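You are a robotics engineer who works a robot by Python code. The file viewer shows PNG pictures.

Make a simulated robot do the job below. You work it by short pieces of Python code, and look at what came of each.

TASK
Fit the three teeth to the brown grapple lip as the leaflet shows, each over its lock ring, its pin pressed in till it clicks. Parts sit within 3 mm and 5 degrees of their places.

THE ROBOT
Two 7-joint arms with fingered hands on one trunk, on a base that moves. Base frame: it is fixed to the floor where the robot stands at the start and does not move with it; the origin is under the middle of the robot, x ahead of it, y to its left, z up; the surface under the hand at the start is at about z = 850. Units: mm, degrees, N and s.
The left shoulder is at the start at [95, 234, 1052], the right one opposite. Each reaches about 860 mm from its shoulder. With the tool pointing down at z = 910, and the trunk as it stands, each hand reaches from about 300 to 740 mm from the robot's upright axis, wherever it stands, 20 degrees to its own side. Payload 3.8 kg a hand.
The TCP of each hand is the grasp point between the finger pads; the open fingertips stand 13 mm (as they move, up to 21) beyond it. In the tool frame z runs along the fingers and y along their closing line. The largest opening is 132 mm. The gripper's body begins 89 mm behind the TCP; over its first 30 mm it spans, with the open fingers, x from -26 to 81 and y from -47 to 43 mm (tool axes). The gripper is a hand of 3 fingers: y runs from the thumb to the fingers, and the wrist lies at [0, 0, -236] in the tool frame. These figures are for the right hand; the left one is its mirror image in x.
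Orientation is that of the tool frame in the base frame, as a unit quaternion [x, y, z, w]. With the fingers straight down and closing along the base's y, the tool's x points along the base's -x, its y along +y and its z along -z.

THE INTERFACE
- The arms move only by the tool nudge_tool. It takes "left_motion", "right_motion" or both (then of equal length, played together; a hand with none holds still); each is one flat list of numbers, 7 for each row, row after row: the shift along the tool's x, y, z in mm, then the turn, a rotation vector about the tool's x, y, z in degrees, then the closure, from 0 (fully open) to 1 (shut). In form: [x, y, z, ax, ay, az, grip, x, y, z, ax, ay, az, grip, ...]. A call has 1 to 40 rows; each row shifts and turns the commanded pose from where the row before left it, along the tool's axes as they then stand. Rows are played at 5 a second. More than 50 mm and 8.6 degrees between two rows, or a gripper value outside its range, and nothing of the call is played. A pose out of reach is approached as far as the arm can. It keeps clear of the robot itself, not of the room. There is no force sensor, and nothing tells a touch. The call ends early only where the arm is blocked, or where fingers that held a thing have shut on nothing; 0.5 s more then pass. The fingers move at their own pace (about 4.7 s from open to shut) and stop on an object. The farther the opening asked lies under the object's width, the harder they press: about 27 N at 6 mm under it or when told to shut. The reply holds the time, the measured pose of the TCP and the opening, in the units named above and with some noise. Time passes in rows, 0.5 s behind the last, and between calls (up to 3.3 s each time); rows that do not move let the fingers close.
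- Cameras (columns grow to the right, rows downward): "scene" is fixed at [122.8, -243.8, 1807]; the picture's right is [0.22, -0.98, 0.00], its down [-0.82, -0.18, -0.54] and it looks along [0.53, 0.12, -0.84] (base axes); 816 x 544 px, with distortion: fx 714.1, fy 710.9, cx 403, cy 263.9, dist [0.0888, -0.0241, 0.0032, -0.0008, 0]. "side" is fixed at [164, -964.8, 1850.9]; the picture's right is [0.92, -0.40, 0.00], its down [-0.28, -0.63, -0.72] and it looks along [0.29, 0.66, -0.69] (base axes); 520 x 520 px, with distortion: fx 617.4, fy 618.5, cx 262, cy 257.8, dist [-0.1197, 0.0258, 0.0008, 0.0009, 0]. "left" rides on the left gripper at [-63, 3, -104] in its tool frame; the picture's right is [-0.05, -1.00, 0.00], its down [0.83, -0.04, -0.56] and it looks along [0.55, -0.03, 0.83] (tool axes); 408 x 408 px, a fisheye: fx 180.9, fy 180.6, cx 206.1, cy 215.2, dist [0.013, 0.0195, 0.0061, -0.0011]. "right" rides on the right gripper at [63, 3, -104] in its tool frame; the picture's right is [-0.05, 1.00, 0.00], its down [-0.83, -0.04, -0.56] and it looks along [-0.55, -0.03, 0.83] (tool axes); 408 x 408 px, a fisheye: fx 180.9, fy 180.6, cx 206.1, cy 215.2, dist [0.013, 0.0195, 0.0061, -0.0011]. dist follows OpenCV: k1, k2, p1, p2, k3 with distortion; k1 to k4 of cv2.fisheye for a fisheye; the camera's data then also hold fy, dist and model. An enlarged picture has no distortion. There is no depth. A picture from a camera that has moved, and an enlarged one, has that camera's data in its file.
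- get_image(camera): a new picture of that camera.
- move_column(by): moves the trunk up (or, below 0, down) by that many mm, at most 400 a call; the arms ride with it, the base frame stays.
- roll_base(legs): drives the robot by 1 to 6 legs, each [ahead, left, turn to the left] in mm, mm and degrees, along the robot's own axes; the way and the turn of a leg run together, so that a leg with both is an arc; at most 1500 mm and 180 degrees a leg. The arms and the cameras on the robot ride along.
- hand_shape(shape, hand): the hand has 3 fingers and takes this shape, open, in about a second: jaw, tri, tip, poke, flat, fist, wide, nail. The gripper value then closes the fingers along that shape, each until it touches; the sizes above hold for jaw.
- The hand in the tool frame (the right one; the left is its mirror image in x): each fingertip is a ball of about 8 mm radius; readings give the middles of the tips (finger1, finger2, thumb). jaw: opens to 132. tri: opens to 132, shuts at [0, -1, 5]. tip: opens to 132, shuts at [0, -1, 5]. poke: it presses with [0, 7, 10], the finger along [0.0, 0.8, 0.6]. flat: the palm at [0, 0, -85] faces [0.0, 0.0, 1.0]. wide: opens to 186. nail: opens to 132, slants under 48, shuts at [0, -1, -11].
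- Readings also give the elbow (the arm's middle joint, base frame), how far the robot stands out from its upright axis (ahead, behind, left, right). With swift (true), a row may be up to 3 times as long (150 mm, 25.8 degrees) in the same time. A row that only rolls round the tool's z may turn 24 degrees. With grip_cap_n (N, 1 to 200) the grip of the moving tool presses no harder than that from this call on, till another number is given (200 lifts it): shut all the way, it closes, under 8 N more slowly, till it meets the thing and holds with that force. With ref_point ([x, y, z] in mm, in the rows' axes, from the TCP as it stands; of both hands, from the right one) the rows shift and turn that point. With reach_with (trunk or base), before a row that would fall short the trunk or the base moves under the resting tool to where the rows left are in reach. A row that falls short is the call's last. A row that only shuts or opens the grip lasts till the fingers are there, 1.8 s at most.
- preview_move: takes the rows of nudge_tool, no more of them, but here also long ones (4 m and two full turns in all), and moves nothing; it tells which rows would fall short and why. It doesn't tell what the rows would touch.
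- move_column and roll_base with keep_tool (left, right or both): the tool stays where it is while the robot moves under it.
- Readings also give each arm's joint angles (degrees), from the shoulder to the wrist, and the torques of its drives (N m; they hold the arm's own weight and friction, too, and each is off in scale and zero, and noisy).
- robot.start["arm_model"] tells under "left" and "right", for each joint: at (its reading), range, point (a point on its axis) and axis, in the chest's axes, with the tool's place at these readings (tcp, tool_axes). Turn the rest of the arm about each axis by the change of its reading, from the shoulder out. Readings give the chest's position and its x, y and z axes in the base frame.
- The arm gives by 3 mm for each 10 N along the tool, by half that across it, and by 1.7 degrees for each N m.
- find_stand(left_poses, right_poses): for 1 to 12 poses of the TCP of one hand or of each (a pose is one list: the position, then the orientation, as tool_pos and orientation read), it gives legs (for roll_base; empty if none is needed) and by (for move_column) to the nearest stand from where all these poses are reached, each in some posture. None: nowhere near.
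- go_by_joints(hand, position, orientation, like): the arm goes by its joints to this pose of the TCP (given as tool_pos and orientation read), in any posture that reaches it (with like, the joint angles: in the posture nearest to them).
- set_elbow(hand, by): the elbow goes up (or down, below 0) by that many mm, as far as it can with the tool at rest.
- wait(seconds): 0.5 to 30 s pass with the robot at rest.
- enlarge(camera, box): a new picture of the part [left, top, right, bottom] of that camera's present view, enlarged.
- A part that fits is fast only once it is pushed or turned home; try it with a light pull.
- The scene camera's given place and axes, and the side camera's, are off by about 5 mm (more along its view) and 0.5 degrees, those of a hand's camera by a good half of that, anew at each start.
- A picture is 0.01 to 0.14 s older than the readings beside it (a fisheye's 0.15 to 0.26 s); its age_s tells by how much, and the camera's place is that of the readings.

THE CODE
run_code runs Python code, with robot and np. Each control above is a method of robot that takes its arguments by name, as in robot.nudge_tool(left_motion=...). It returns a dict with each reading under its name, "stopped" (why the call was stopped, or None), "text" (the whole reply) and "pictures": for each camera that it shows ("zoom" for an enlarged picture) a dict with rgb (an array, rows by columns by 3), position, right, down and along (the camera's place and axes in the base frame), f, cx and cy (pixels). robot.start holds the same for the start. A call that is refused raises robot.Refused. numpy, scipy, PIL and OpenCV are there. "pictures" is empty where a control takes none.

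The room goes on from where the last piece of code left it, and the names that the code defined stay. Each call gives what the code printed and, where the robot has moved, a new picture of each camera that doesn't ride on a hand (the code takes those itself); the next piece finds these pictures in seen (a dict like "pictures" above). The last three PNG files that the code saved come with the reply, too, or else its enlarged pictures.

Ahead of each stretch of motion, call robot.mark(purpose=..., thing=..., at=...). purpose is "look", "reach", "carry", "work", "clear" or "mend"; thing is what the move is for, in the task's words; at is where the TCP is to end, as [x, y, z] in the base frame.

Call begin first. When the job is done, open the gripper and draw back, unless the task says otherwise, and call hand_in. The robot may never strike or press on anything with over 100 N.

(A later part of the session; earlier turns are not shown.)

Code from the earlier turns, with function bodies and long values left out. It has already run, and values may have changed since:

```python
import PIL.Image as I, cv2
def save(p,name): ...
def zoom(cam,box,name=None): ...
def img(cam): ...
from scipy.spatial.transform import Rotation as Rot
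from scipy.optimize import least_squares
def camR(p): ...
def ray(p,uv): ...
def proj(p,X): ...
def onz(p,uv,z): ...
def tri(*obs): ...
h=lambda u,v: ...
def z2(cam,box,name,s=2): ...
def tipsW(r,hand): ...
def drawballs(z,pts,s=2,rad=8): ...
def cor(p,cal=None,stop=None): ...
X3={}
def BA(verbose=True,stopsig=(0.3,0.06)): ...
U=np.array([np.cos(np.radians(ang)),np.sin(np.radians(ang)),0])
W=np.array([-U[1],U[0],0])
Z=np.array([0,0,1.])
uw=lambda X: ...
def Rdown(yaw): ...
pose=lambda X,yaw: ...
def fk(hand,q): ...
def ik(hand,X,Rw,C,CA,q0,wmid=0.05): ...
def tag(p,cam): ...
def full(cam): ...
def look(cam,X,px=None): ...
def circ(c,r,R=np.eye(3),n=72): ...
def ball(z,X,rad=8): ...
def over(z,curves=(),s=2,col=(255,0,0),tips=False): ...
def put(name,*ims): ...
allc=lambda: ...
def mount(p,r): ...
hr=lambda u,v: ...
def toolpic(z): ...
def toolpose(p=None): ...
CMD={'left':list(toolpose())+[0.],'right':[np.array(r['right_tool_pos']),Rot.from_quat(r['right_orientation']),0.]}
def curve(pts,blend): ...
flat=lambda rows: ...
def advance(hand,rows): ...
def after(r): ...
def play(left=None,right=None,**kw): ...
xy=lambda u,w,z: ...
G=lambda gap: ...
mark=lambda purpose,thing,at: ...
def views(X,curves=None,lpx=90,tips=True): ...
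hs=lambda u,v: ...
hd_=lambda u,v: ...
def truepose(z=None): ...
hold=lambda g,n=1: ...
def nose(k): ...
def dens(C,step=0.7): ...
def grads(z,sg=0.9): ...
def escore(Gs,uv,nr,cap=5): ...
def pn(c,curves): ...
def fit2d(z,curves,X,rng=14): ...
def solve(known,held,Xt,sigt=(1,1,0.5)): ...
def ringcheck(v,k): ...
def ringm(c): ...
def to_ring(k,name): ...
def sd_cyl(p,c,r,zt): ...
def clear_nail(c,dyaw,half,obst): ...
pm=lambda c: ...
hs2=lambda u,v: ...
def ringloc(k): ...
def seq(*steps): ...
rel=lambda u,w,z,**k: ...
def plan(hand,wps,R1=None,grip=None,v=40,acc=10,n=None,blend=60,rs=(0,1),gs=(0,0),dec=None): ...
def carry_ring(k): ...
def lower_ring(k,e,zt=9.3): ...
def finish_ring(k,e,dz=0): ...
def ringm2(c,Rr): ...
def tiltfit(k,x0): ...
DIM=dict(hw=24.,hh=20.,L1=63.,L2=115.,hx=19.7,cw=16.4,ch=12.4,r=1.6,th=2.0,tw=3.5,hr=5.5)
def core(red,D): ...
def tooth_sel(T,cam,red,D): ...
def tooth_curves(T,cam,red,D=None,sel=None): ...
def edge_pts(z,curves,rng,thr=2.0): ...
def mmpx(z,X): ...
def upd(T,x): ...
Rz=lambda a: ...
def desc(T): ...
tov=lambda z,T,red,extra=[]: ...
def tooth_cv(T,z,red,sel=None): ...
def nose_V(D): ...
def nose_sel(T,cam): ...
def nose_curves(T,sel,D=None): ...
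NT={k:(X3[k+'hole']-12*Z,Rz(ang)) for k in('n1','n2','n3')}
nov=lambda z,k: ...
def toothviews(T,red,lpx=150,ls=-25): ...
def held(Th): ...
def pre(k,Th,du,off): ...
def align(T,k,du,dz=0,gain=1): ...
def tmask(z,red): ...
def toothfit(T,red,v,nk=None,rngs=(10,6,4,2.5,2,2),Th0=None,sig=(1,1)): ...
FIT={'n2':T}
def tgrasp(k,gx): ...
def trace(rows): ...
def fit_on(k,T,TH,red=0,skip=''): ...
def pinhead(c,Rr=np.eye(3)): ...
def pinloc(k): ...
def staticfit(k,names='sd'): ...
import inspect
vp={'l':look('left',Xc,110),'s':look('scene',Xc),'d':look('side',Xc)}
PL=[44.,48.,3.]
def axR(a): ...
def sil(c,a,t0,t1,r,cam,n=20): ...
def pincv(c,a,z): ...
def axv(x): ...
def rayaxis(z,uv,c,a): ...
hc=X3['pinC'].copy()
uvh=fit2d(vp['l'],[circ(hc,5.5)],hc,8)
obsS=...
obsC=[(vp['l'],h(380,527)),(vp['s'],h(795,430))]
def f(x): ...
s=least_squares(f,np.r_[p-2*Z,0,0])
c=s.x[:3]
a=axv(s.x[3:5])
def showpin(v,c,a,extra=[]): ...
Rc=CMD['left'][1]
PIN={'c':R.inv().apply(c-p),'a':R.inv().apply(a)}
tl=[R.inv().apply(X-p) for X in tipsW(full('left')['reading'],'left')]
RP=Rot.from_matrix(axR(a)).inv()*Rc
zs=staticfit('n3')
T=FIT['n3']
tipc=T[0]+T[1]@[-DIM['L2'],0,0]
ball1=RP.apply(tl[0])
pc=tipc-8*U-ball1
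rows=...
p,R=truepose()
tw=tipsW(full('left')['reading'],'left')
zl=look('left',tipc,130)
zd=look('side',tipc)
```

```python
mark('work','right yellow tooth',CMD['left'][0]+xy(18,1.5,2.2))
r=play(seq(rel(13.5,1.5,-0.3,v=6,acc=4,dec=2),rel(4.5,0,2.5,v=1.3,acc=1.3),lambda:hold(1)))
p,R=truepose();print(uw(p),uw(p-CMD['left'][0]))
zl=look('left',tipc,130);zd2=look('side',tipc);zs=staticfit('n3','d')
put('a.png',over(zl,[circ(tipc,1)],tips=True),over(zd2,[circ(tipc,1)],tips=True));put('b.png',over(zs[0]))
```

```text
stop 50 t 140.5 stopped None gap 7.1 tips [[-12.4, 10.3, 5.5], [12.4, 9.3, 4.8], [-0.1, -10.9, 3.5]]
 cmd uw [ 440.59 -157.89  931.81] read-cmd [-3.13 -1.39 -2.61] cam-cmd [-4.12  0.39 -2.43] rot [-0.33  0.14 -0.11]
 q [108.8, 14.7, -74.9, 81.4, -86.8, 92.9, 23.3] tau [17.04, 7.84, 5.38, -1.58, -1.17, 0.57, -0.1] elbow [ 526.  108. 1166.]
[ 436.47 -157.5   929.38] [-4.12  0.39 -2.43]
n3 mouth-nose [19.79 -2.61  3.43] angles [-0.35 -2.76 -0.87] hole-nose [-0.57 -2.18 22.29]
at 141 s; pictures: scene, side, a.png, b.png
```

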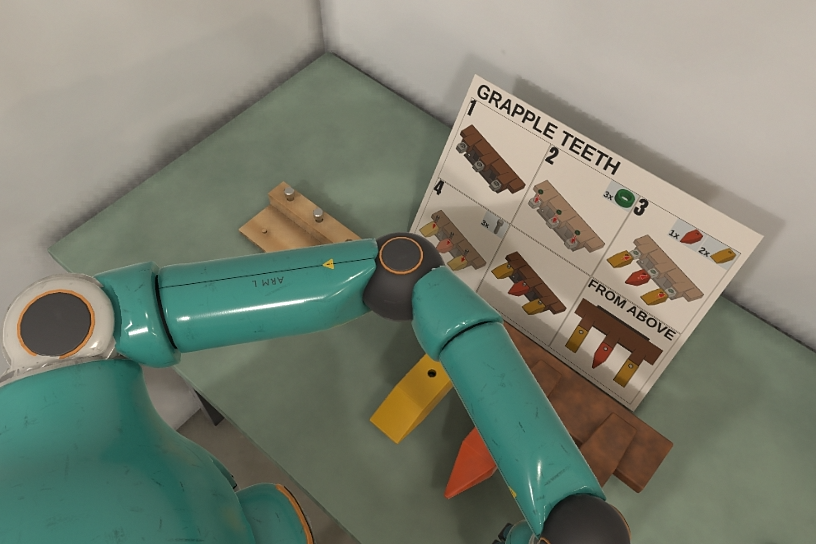

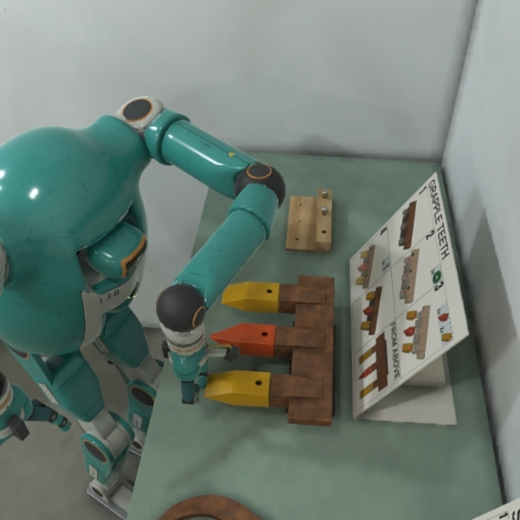

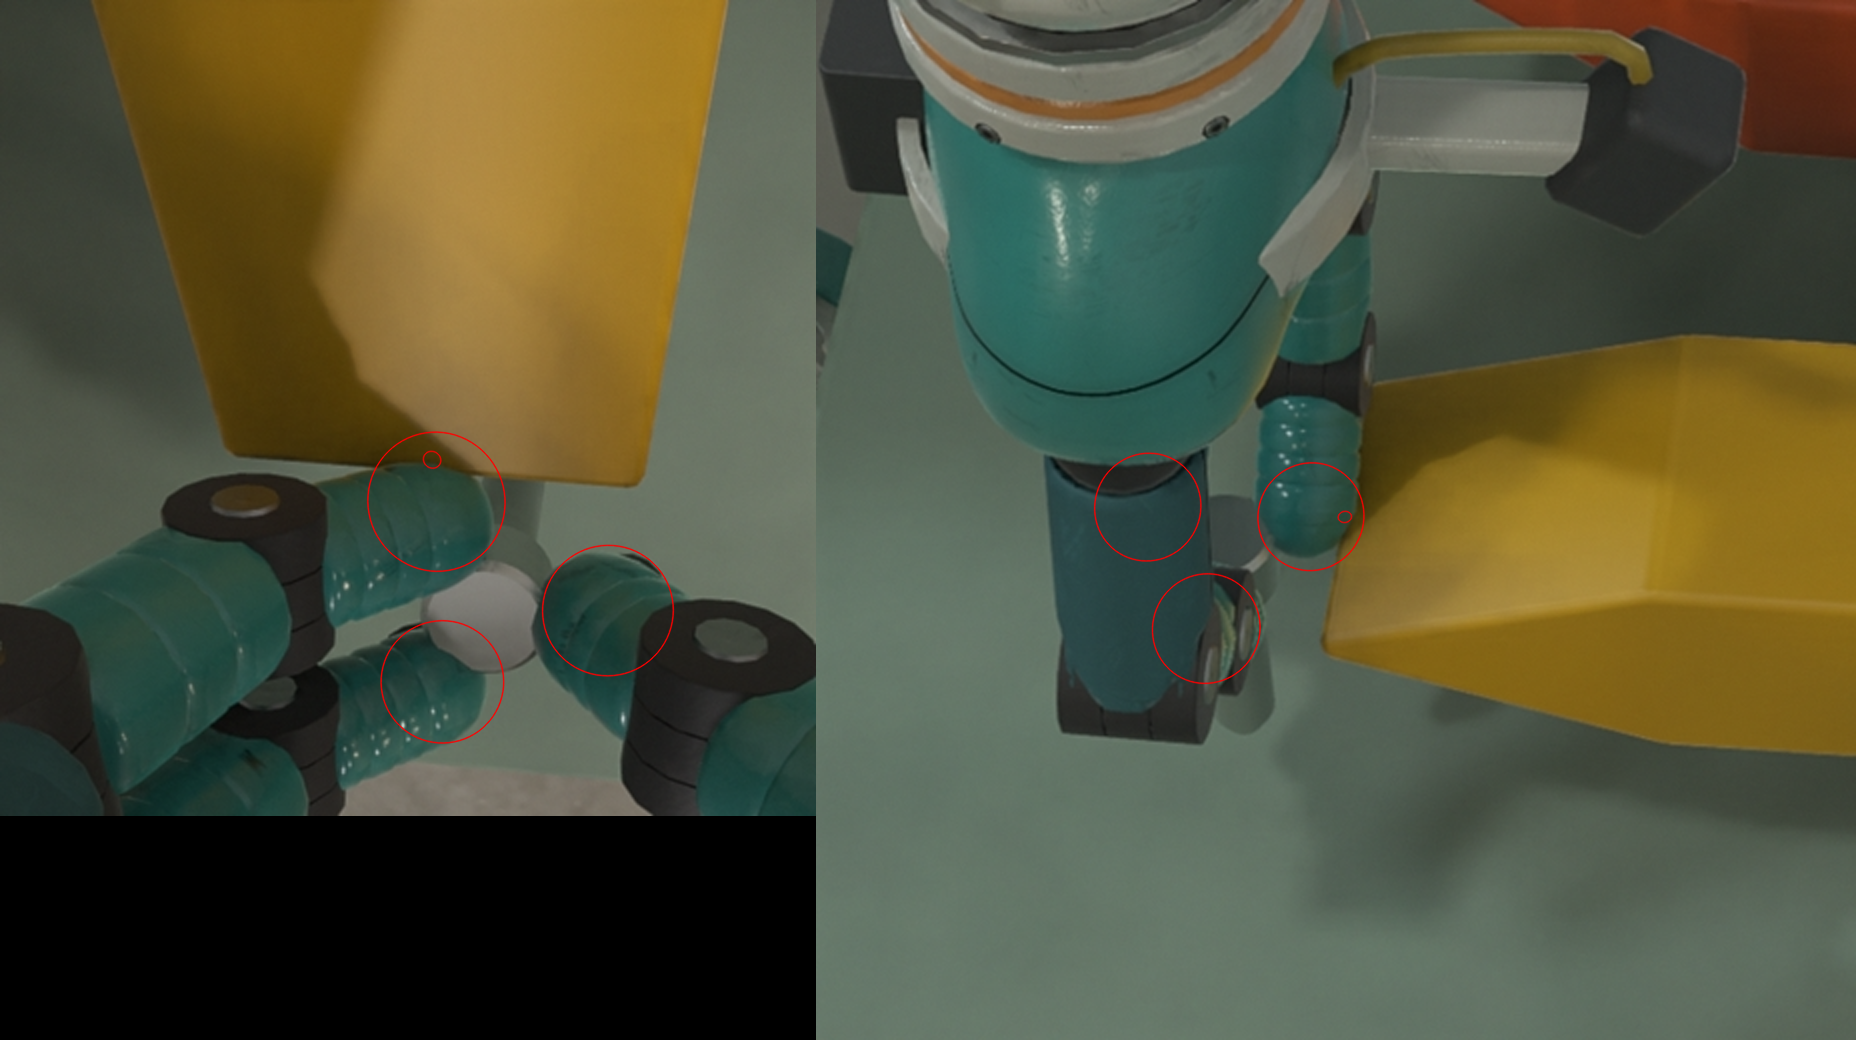

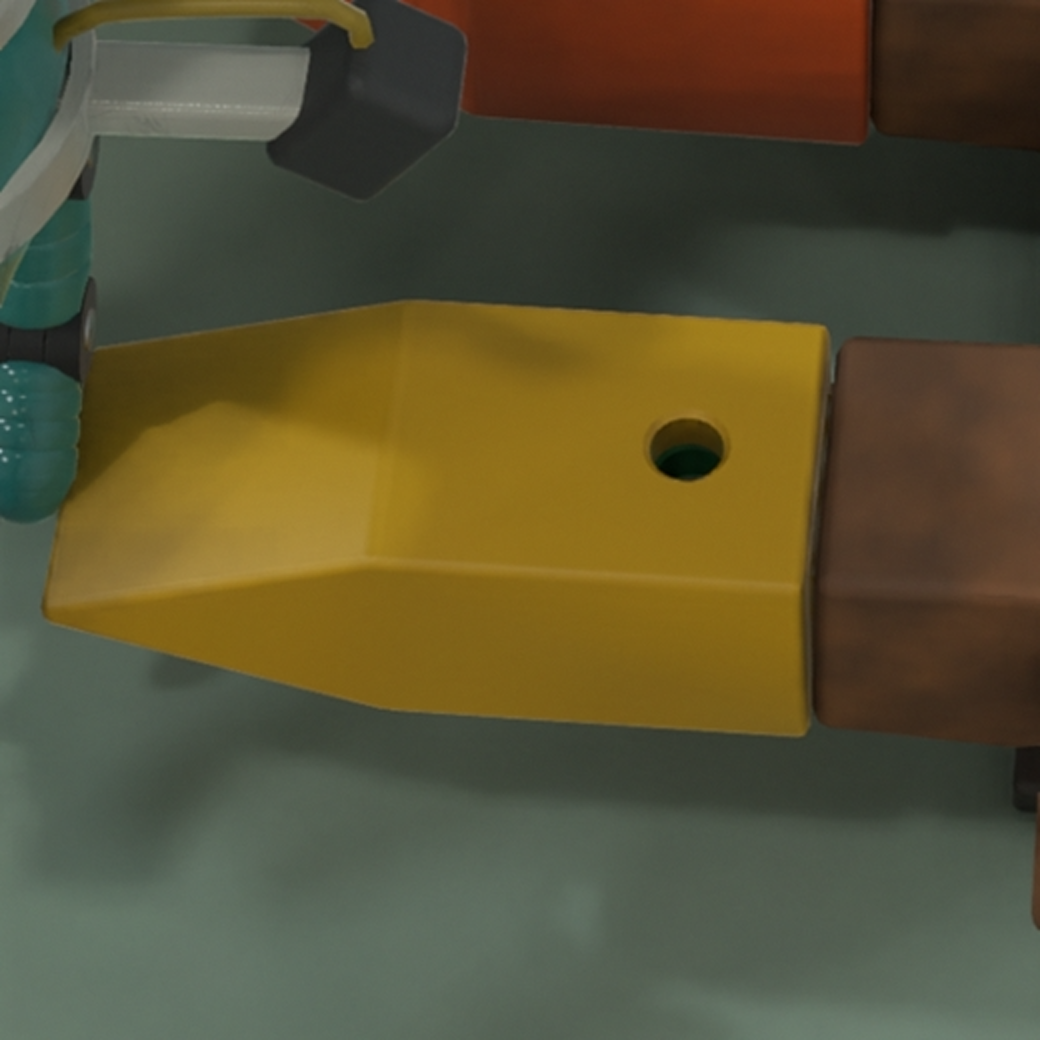

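```python
FIT['n3']=T
def shift(z0,z1,u,v,r=14):
    g0=cv2.cvtColor(z0['rgb'],cv2.COLOR_RGB2LAB)[...,2];g1=cv2.cvtColor(z1['rgb'],cv2.COLOR_RGB2LAB)[...,2]
    P=np.array([[[u,v]]],np.float32);Q,st,_=cv2.calcOpticalFlowPyrLK(g0,g1,P,None,winSize=(2*r+1,2*r+1),maxLevel=1);return (Q-P)[0,0]
cn=[((1325-816)/2,648/2),((1690-816)/2,337/2),((1660-816)/2,742/2)]
print([shift(zd,zd2,*q)*mmpx(zd,tipc) for q in cn])
mark('work','right yellow tooth',CMD['left'][0]+xy(1.8,0,2.4))
r=play(seq(rel(1.8,0,2.4,v=1,acc=1),lambda:hold(1)))
p,R=truepose();print(uw(p),uw(p-CMD['left'][0]))
zl=look('left',tipc,130);zd3=look('side',tipc);z2=look('side',T[0]+T[1]@[-45,0,0])
print([shift(zd,zd3,*q)*mmpx(zd,tipc) for q in cn])
print([shift(zs[0],z2,*q)*mmpx(z2,tipc) for q in [(688/2,450/2),(826/2,328/2),(806/2,734/2)]])
put('a.png',over(zl,[circ(tipc,1)],tips=True),over(z2,[circ(tipc,1)],tips=True))
```

```text
[array([ 0.39, -0.01]), array([1.08, 0.19]), array([-0.05, -0.04])]
stop 51 t 141.6 stopped None gap 7.4 tips [[-12.4, 10.3, 5.5], [12.4, 9.3, 4.8], [-0.1, -10.9, 3.5]]
 cmd uw [ 442.39 -157.89  934.21] read-cmd [-5.15 -0.37 -2.21] cam-cmd [-4.16  0.21 -2.74] rot [-0.32  0.31 -0.13]
 q [109.0, 14.9, -74.7, 81.4, -86.6, 93.1, 23.2] tau [17.3, 9.19, 5.18, -1.69, -1.41, 0.77, -0.11] elbow [ 530.  108. 1172.]
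[ 438.23 -157.68  931.47] [-4.16  0.21 -2.74]
[array([ 0.75, -1.09]), array([ 1.62, -0.17]), array([ 0.46, -0.36])]
[array([1.02, 0.28]), array([0.87, 0.49]), array([0.26, 0.42])]
at 142 s; pictures: scene, side, a.png
```

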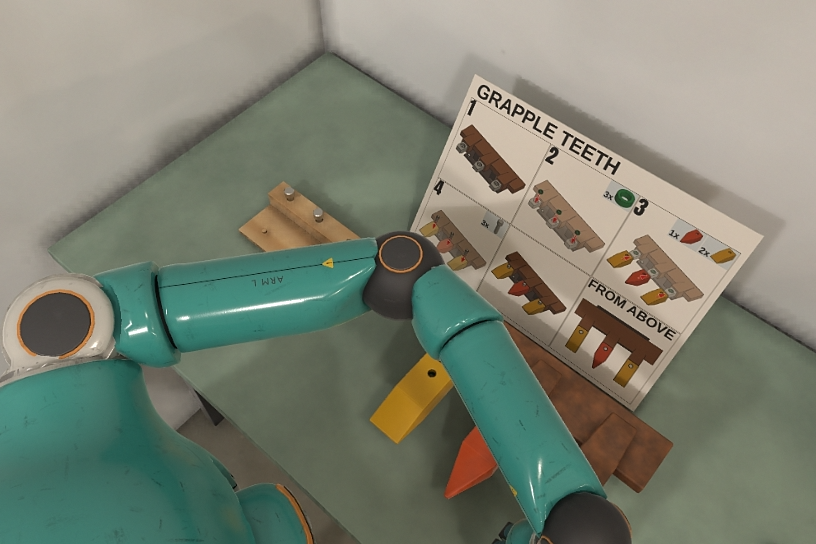

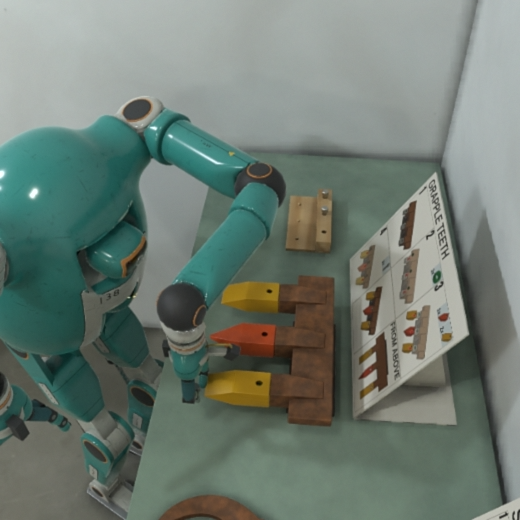

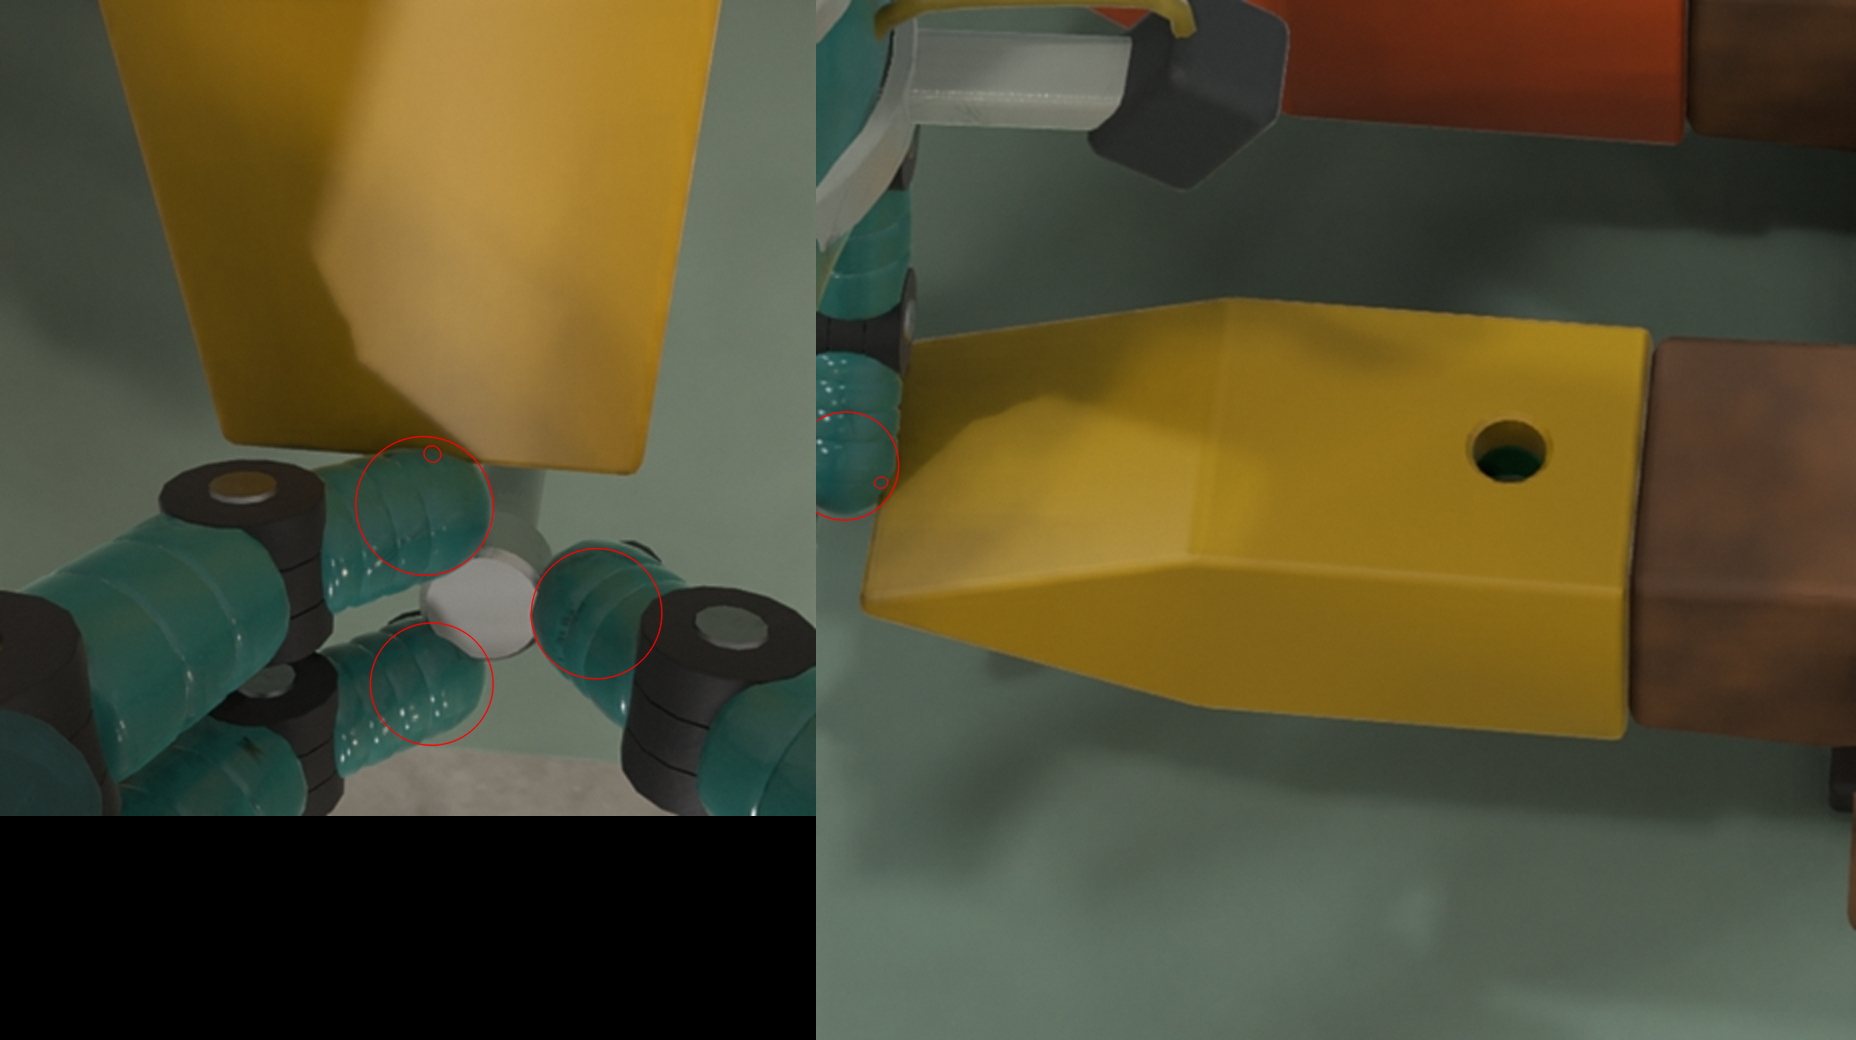

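```python
mark('work','right yellow tooth',CMD['left'][0]+xy(2.5,0,0.3))
r=play(seq(rel(2.5,0,0.3,v=1.5,acc=1.5)))
z3=look('side',T[0]+T[1]@[-45,0,0])
pts3=[(694/2,451/2),(832/2,330/2),(808/2,736/2),(48/2,606/2),(845/2,342/2)]
print([shift(z2,z3,*q)*mmpx(z2,tipc) for q in pts3])
HOLE={'n3':NT['n3'][0]+xy(0.35,-0.2,19.2),'n2':NT['n2'][0]+xy(0.4,0.05,19.2),'n1':NT['n1'][0]+xy(0.4,0.05,19.2)}
hv=HOLE['n3']+(48+10)*Z-RP.apply(PIN['c'])-xy(-0.5,-0.7,-2.7);w0=uw(hv)[1];print(uw(hv))
rows=plan('left',[xy(424,-157,937),xy(428,-155,1000),xy(500,w0,1019),hv+xy(-6,0,9),hv],RP,None,v=30,acc=7,dec=4,blend=30)
trace(rows)
mark('carry','first pin',hv-30*Z)
r=play(np.vstack([rows,hold(1)]))
p,R=truepose();c=p+R.apply(PIN['c']);a=R.apply(PIN['a']);H=HOLE['n3']
vp={'l':look('left',c-30*a,110),'s':look('scene',c-30*a),'d':look('side',c-30*a)}
z4=look('side',T[0]+T[1]@[-45,0,0]);print([shift(z2,z4,*q)*mmpx(z2,tipc) for q in pts3])
showpin(vp,c,a,[circ(H,5.45)]);put('b.png',over(vp['l']),over(vp['d']))
```

```text
stop 52 t 142.4 stopped None gap 7.4 tips [[-11.8, 10.3, 5.3], [12.4, 9.3, 4.8], [-0.1, -10.9, 3.5]]
 cmd uw [ 444.89 -157.89  934.51] read-cmd [-6.42 -0.94 -3.11] cam-cmd [-6.38 -0.04 -2.98] rot [-0.07  0.43 -0.29]
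 q [109.0, 14.8, -74.7, 81.0, -86.4, 93.2, 22.8] tau [17.89, 10.06, 4.54, -2.55, -2.02, 1.07, -0.16] elbow [ 530.  108. 1173.]
[array([0.11, 0.03]), array([0.06, 0.05]), array([0.01, 0.03]), array([ 0.06, -0.1 ]), array([0.07, 0.05])]
[ 550.68 -149.8  1007.26]
[ 441. -158.  935.] [ 431. -157.  938.] [ 426. -156.  954.] [ 427. -156.  977.] [ 440. -154.  999.] [ 464. -152. 1009.] [ 487. -151. 1015.] [ 506. -150. 1018.] [ 523. -150. 1018.] [ 536. -150. 1016.] [ 545. -150. 1013.] [ 549. -150. 1009.] [ 551. -150. 1007.] stop 53 t 145.5 stopped None gap 7.4 tips [[-11.8, 9.7, 5.0], [12.4, 9.3, 4.8], [-0.1, -10.9, 3.5]]
 cmd uw [ 550.68 -149.8  1007.26] read-cmd [-0.73 -1.21 -1.26] cam-cmd [-0.01 -0.64 -3.39] rot [ 0.05 -0.09 -0.13]
 q [114.0, 20.3, -71.5, 65.0, -83.9, 100.2, 3.5] tau [16.9, 6.4, 4.78, -0.24, -0.11, -0.07, -0.1] elbow [ 541.  125. 1210.]
[array([-1.14, -0.32]), array([-1.06, -0.41]), array([-0.28, -0.45]), array([-0.87,  0.95]), array([-1.1 , -0.42])]
at 146 s; pictures: scene, side, a.png, b.png
```

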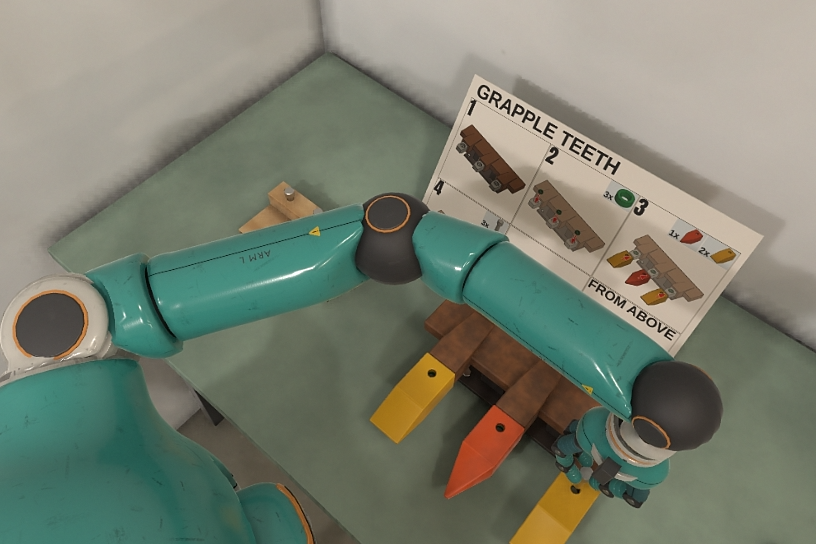

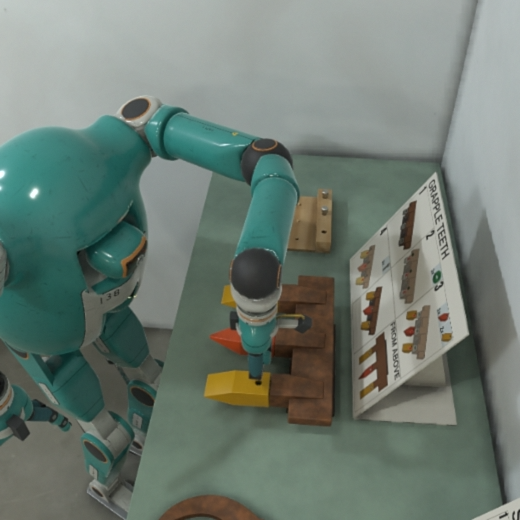

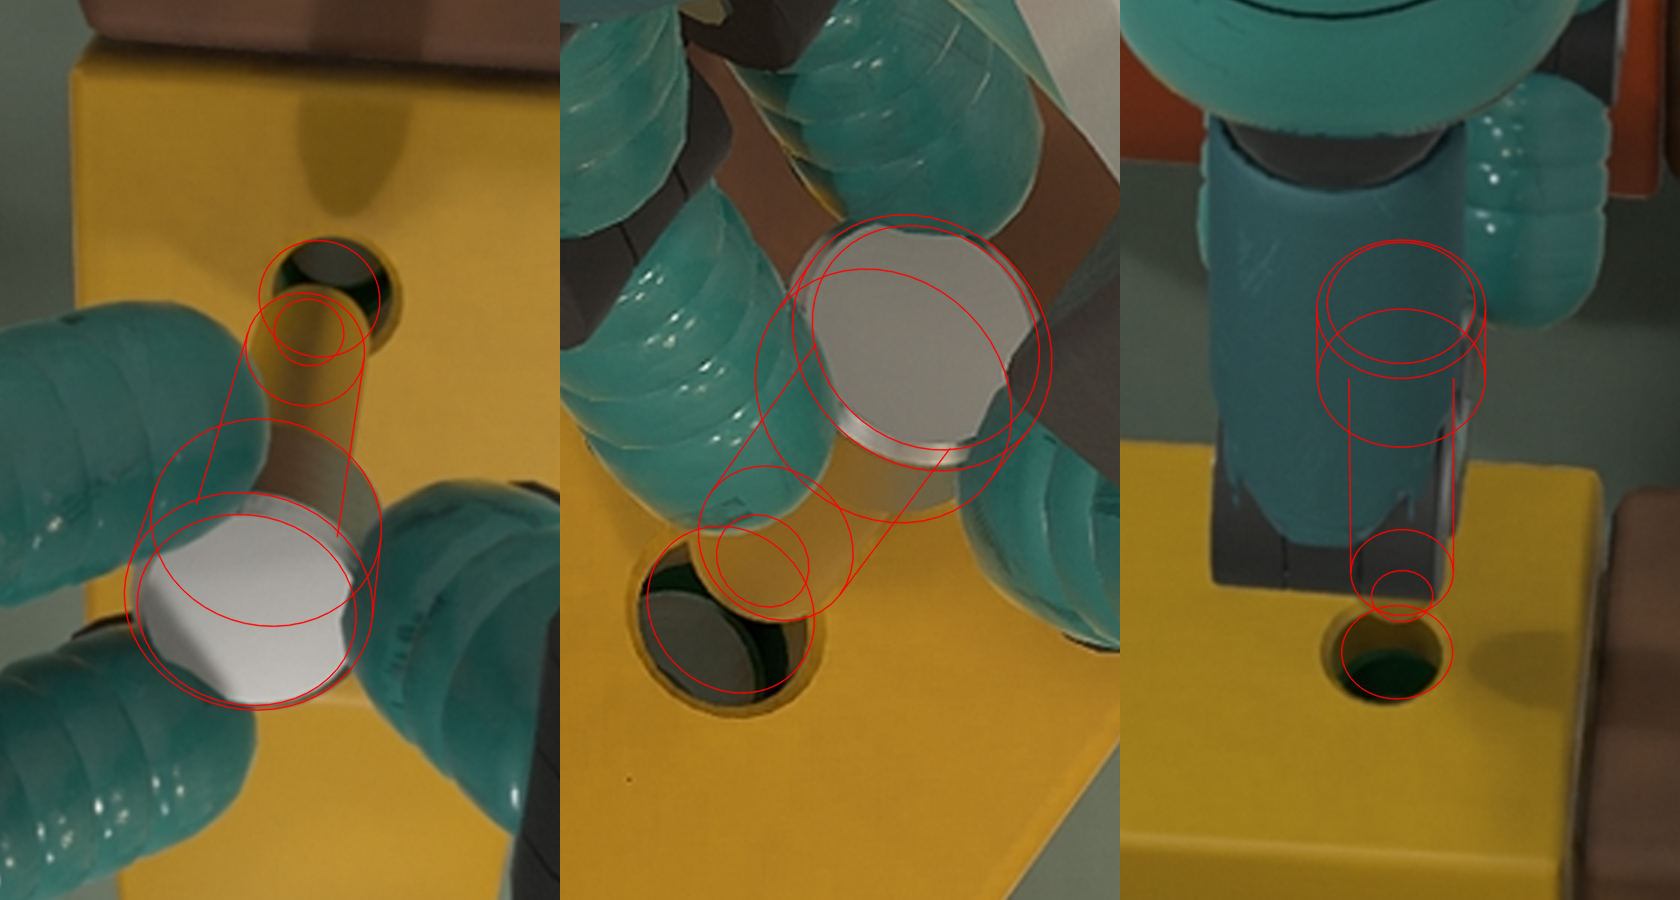

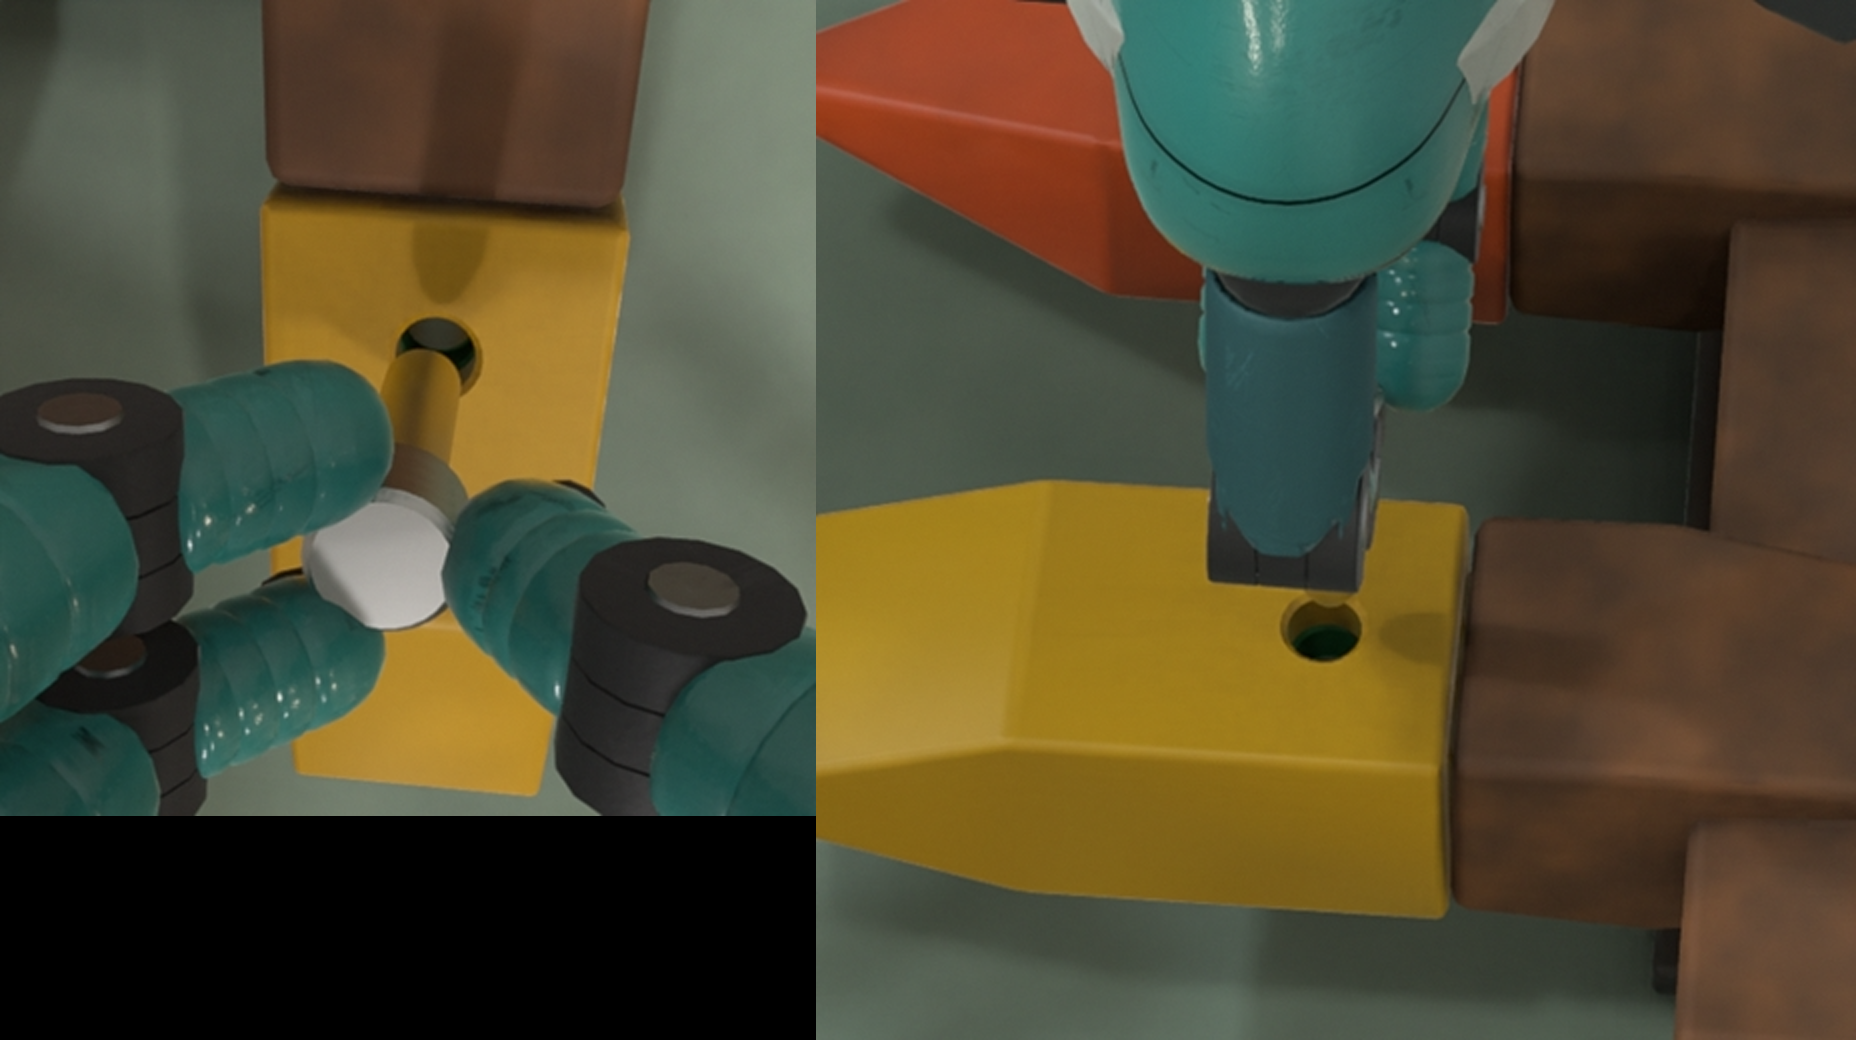

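```python
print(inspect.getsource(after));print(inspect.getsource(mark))
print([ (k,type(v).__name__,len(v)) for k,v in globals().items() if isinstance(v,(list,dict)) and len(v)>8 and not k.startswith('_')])
import linecache
ks=[k for k in linecache.cache if k.startswith('<')];print(ks[:100])
ims=[]
for k in('n1','n2','n3'):
    z=look('side',HOLE[k]);u0,v0=proj(cor(z),HOLE[k])[0].astype(int);cr=z['rgb'][v0-35:v0+35,u0-35:u0+35]
    z_=look('scene',HOLE[k]);u0,v0=proj(cor(z_),HOLE[k])[0].astype(int);cr2=z_['rgb'][v0-40:v0+40,u0-40:u0+40]
    g=lambda c:(255*(cv2.resize(c,(480,480),interpolation=cv2.INTER_CUBIC)/255.)**0.55).astype(np.uint8)
    ims.append(np.vstack([g(cr),g(cr2)]))
put('a.png',*ims)
```

```text
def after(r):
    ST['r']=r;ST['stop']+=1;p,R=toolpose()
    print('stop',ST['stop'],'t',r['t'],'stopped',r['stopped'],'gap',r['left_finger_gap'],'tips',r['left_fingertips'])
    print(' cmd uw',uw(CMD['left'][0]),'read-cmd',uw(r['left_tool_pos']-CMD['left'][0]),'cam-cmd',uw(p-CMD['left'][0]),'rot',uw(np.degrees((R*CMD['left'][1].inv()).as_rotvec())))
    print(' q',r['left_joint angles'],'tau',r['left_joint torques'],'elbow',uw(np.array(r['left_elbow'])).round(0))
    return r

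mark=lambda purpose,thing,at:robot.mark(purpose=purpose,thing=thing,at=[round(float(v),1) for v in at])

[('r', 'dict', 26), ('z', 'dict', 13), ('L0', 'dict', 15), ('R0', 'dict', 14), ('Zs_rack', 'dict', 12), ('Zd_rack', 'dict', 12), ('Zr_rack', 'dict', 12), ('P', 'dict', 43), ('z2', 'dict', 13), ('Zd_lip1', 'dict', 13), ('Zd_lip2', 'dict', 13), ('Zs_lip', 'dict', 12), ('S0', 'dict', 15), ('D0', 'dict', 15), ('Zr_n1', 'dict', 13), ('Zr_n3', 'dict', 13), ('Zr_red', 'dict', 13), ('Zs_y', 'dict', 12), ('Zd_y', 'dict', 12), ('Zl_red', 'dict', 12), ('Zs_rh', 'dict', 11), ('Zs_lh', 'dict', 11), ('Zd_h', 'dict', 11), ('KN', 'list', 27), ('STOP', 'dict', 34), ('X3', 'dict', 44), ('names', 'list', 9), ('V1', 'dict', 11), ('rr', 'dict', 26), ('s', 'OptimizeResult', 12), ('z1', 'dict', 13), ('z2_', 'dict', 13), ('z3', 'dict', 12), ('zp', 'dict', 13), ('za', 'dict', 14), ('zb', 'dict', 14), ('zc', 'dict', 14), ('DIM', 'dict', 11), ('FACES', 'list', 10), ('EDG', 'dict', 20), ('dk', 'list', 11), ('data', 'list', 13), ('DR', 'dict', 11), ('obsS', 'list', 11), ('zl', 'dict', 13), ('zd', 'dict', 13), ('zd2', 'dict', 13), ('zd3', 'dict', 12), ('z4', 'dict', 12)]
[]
at 146 s; pictures: a.png
```

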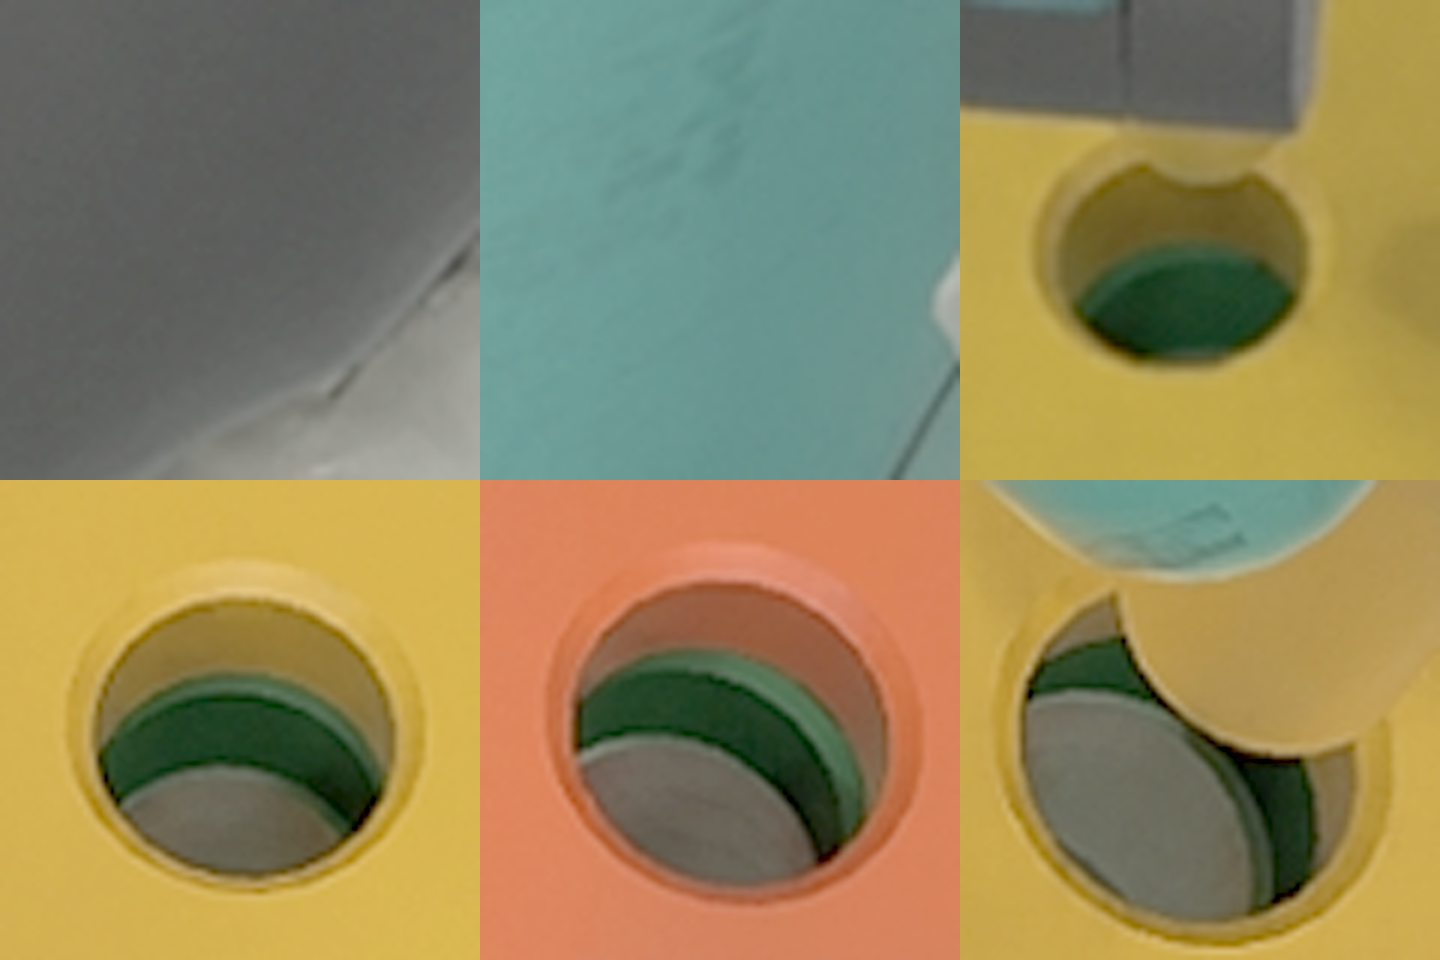

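```python
def pincv(c,a,z):
    Rr=axR(a);cam=cor(z)['position']
    return [circ(c,7,Rr,48),circ(c-10*a,8,Rr,48),circ(c-PL[0]*a,5,Rr,36),circ(c-PL[1]*a,PL[2],Rr,24)]+sil(c,a,1,10,8,cam)+sil(c,a,10,PL[0],5,cam)
def pinviews(H,held=True,c=None):
    p,R=truepose();a=Z
    if held: c=p+R.apply(PIN['c']);a=R.apply(PIN['a'])
    X=(c+H)/2
    v={'l':look('left',X,110),'s':look('scene',X),'d':look('side',X)}
    ims=[];raw=[]
    for k in 'lsd':
        z=v[k];u0,v0=(proj(cor(z),X)[0]*3).astype(int);cr=lambda im:im[max(0,v0-380):v0+380,max(0,u0-290):u0+290]
        ims.append(cr(over(z,pincv(c,a,z)+[circ(H,5.45)],s=3)));raw.append(cr(over(z,[],s=3)))
    put('a.png',*ims);put('b.png',*raw);print('model top-hole',uw(c-H),'tilt',np.degrees(uw(a)[:2]),'true-cmd',uw(p-CMD['left'][0]));return v
HOLE['n3']=NT['n3'][0]+xy(-0.67,-0.4,19.5)
p0=CMD['left'][0]
r=play(seq(lambda:plan('left',[p0+xy(-0.65,-0.75,-5),p0+xy(-0.55,-0.75,-26)],v=5,acc=2.5,dec=2.5,blend=3),lambda:hold(1)))
vp=pinviews(HOLE['n3'])
```

```text
stop 54 t 147.3 stopped None gap 7.7 tips [[-11.8, 9.7, 5.0], [12.4, 9.3, 4.8], [-0.1, -10.9, 3.5]]
 cmd uw [ 550.13 -150.55  981.26] read-cmd [-2.02 -2.29 -0.36] cam-cmd [-1.94 -2.   -0.6 ] rot [ 0.01 -0.1  -0.16]
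 q [111.8, 19.8, -72.6, 66.2, -85.2, 98.1, 4.2] tau [14.92, 5.52, 3.5, 0.03, -0.03, -0.14, -0.02] elbow [ 540.  128. 1197.]
model top-hole [-0.97 -1.85 33.8 ] tilt [-0.01 -0.08] true-cmd [-1.94 -2.   -0.6 ]
at 147 s; pictures: scene, side, a.png, b.png
```

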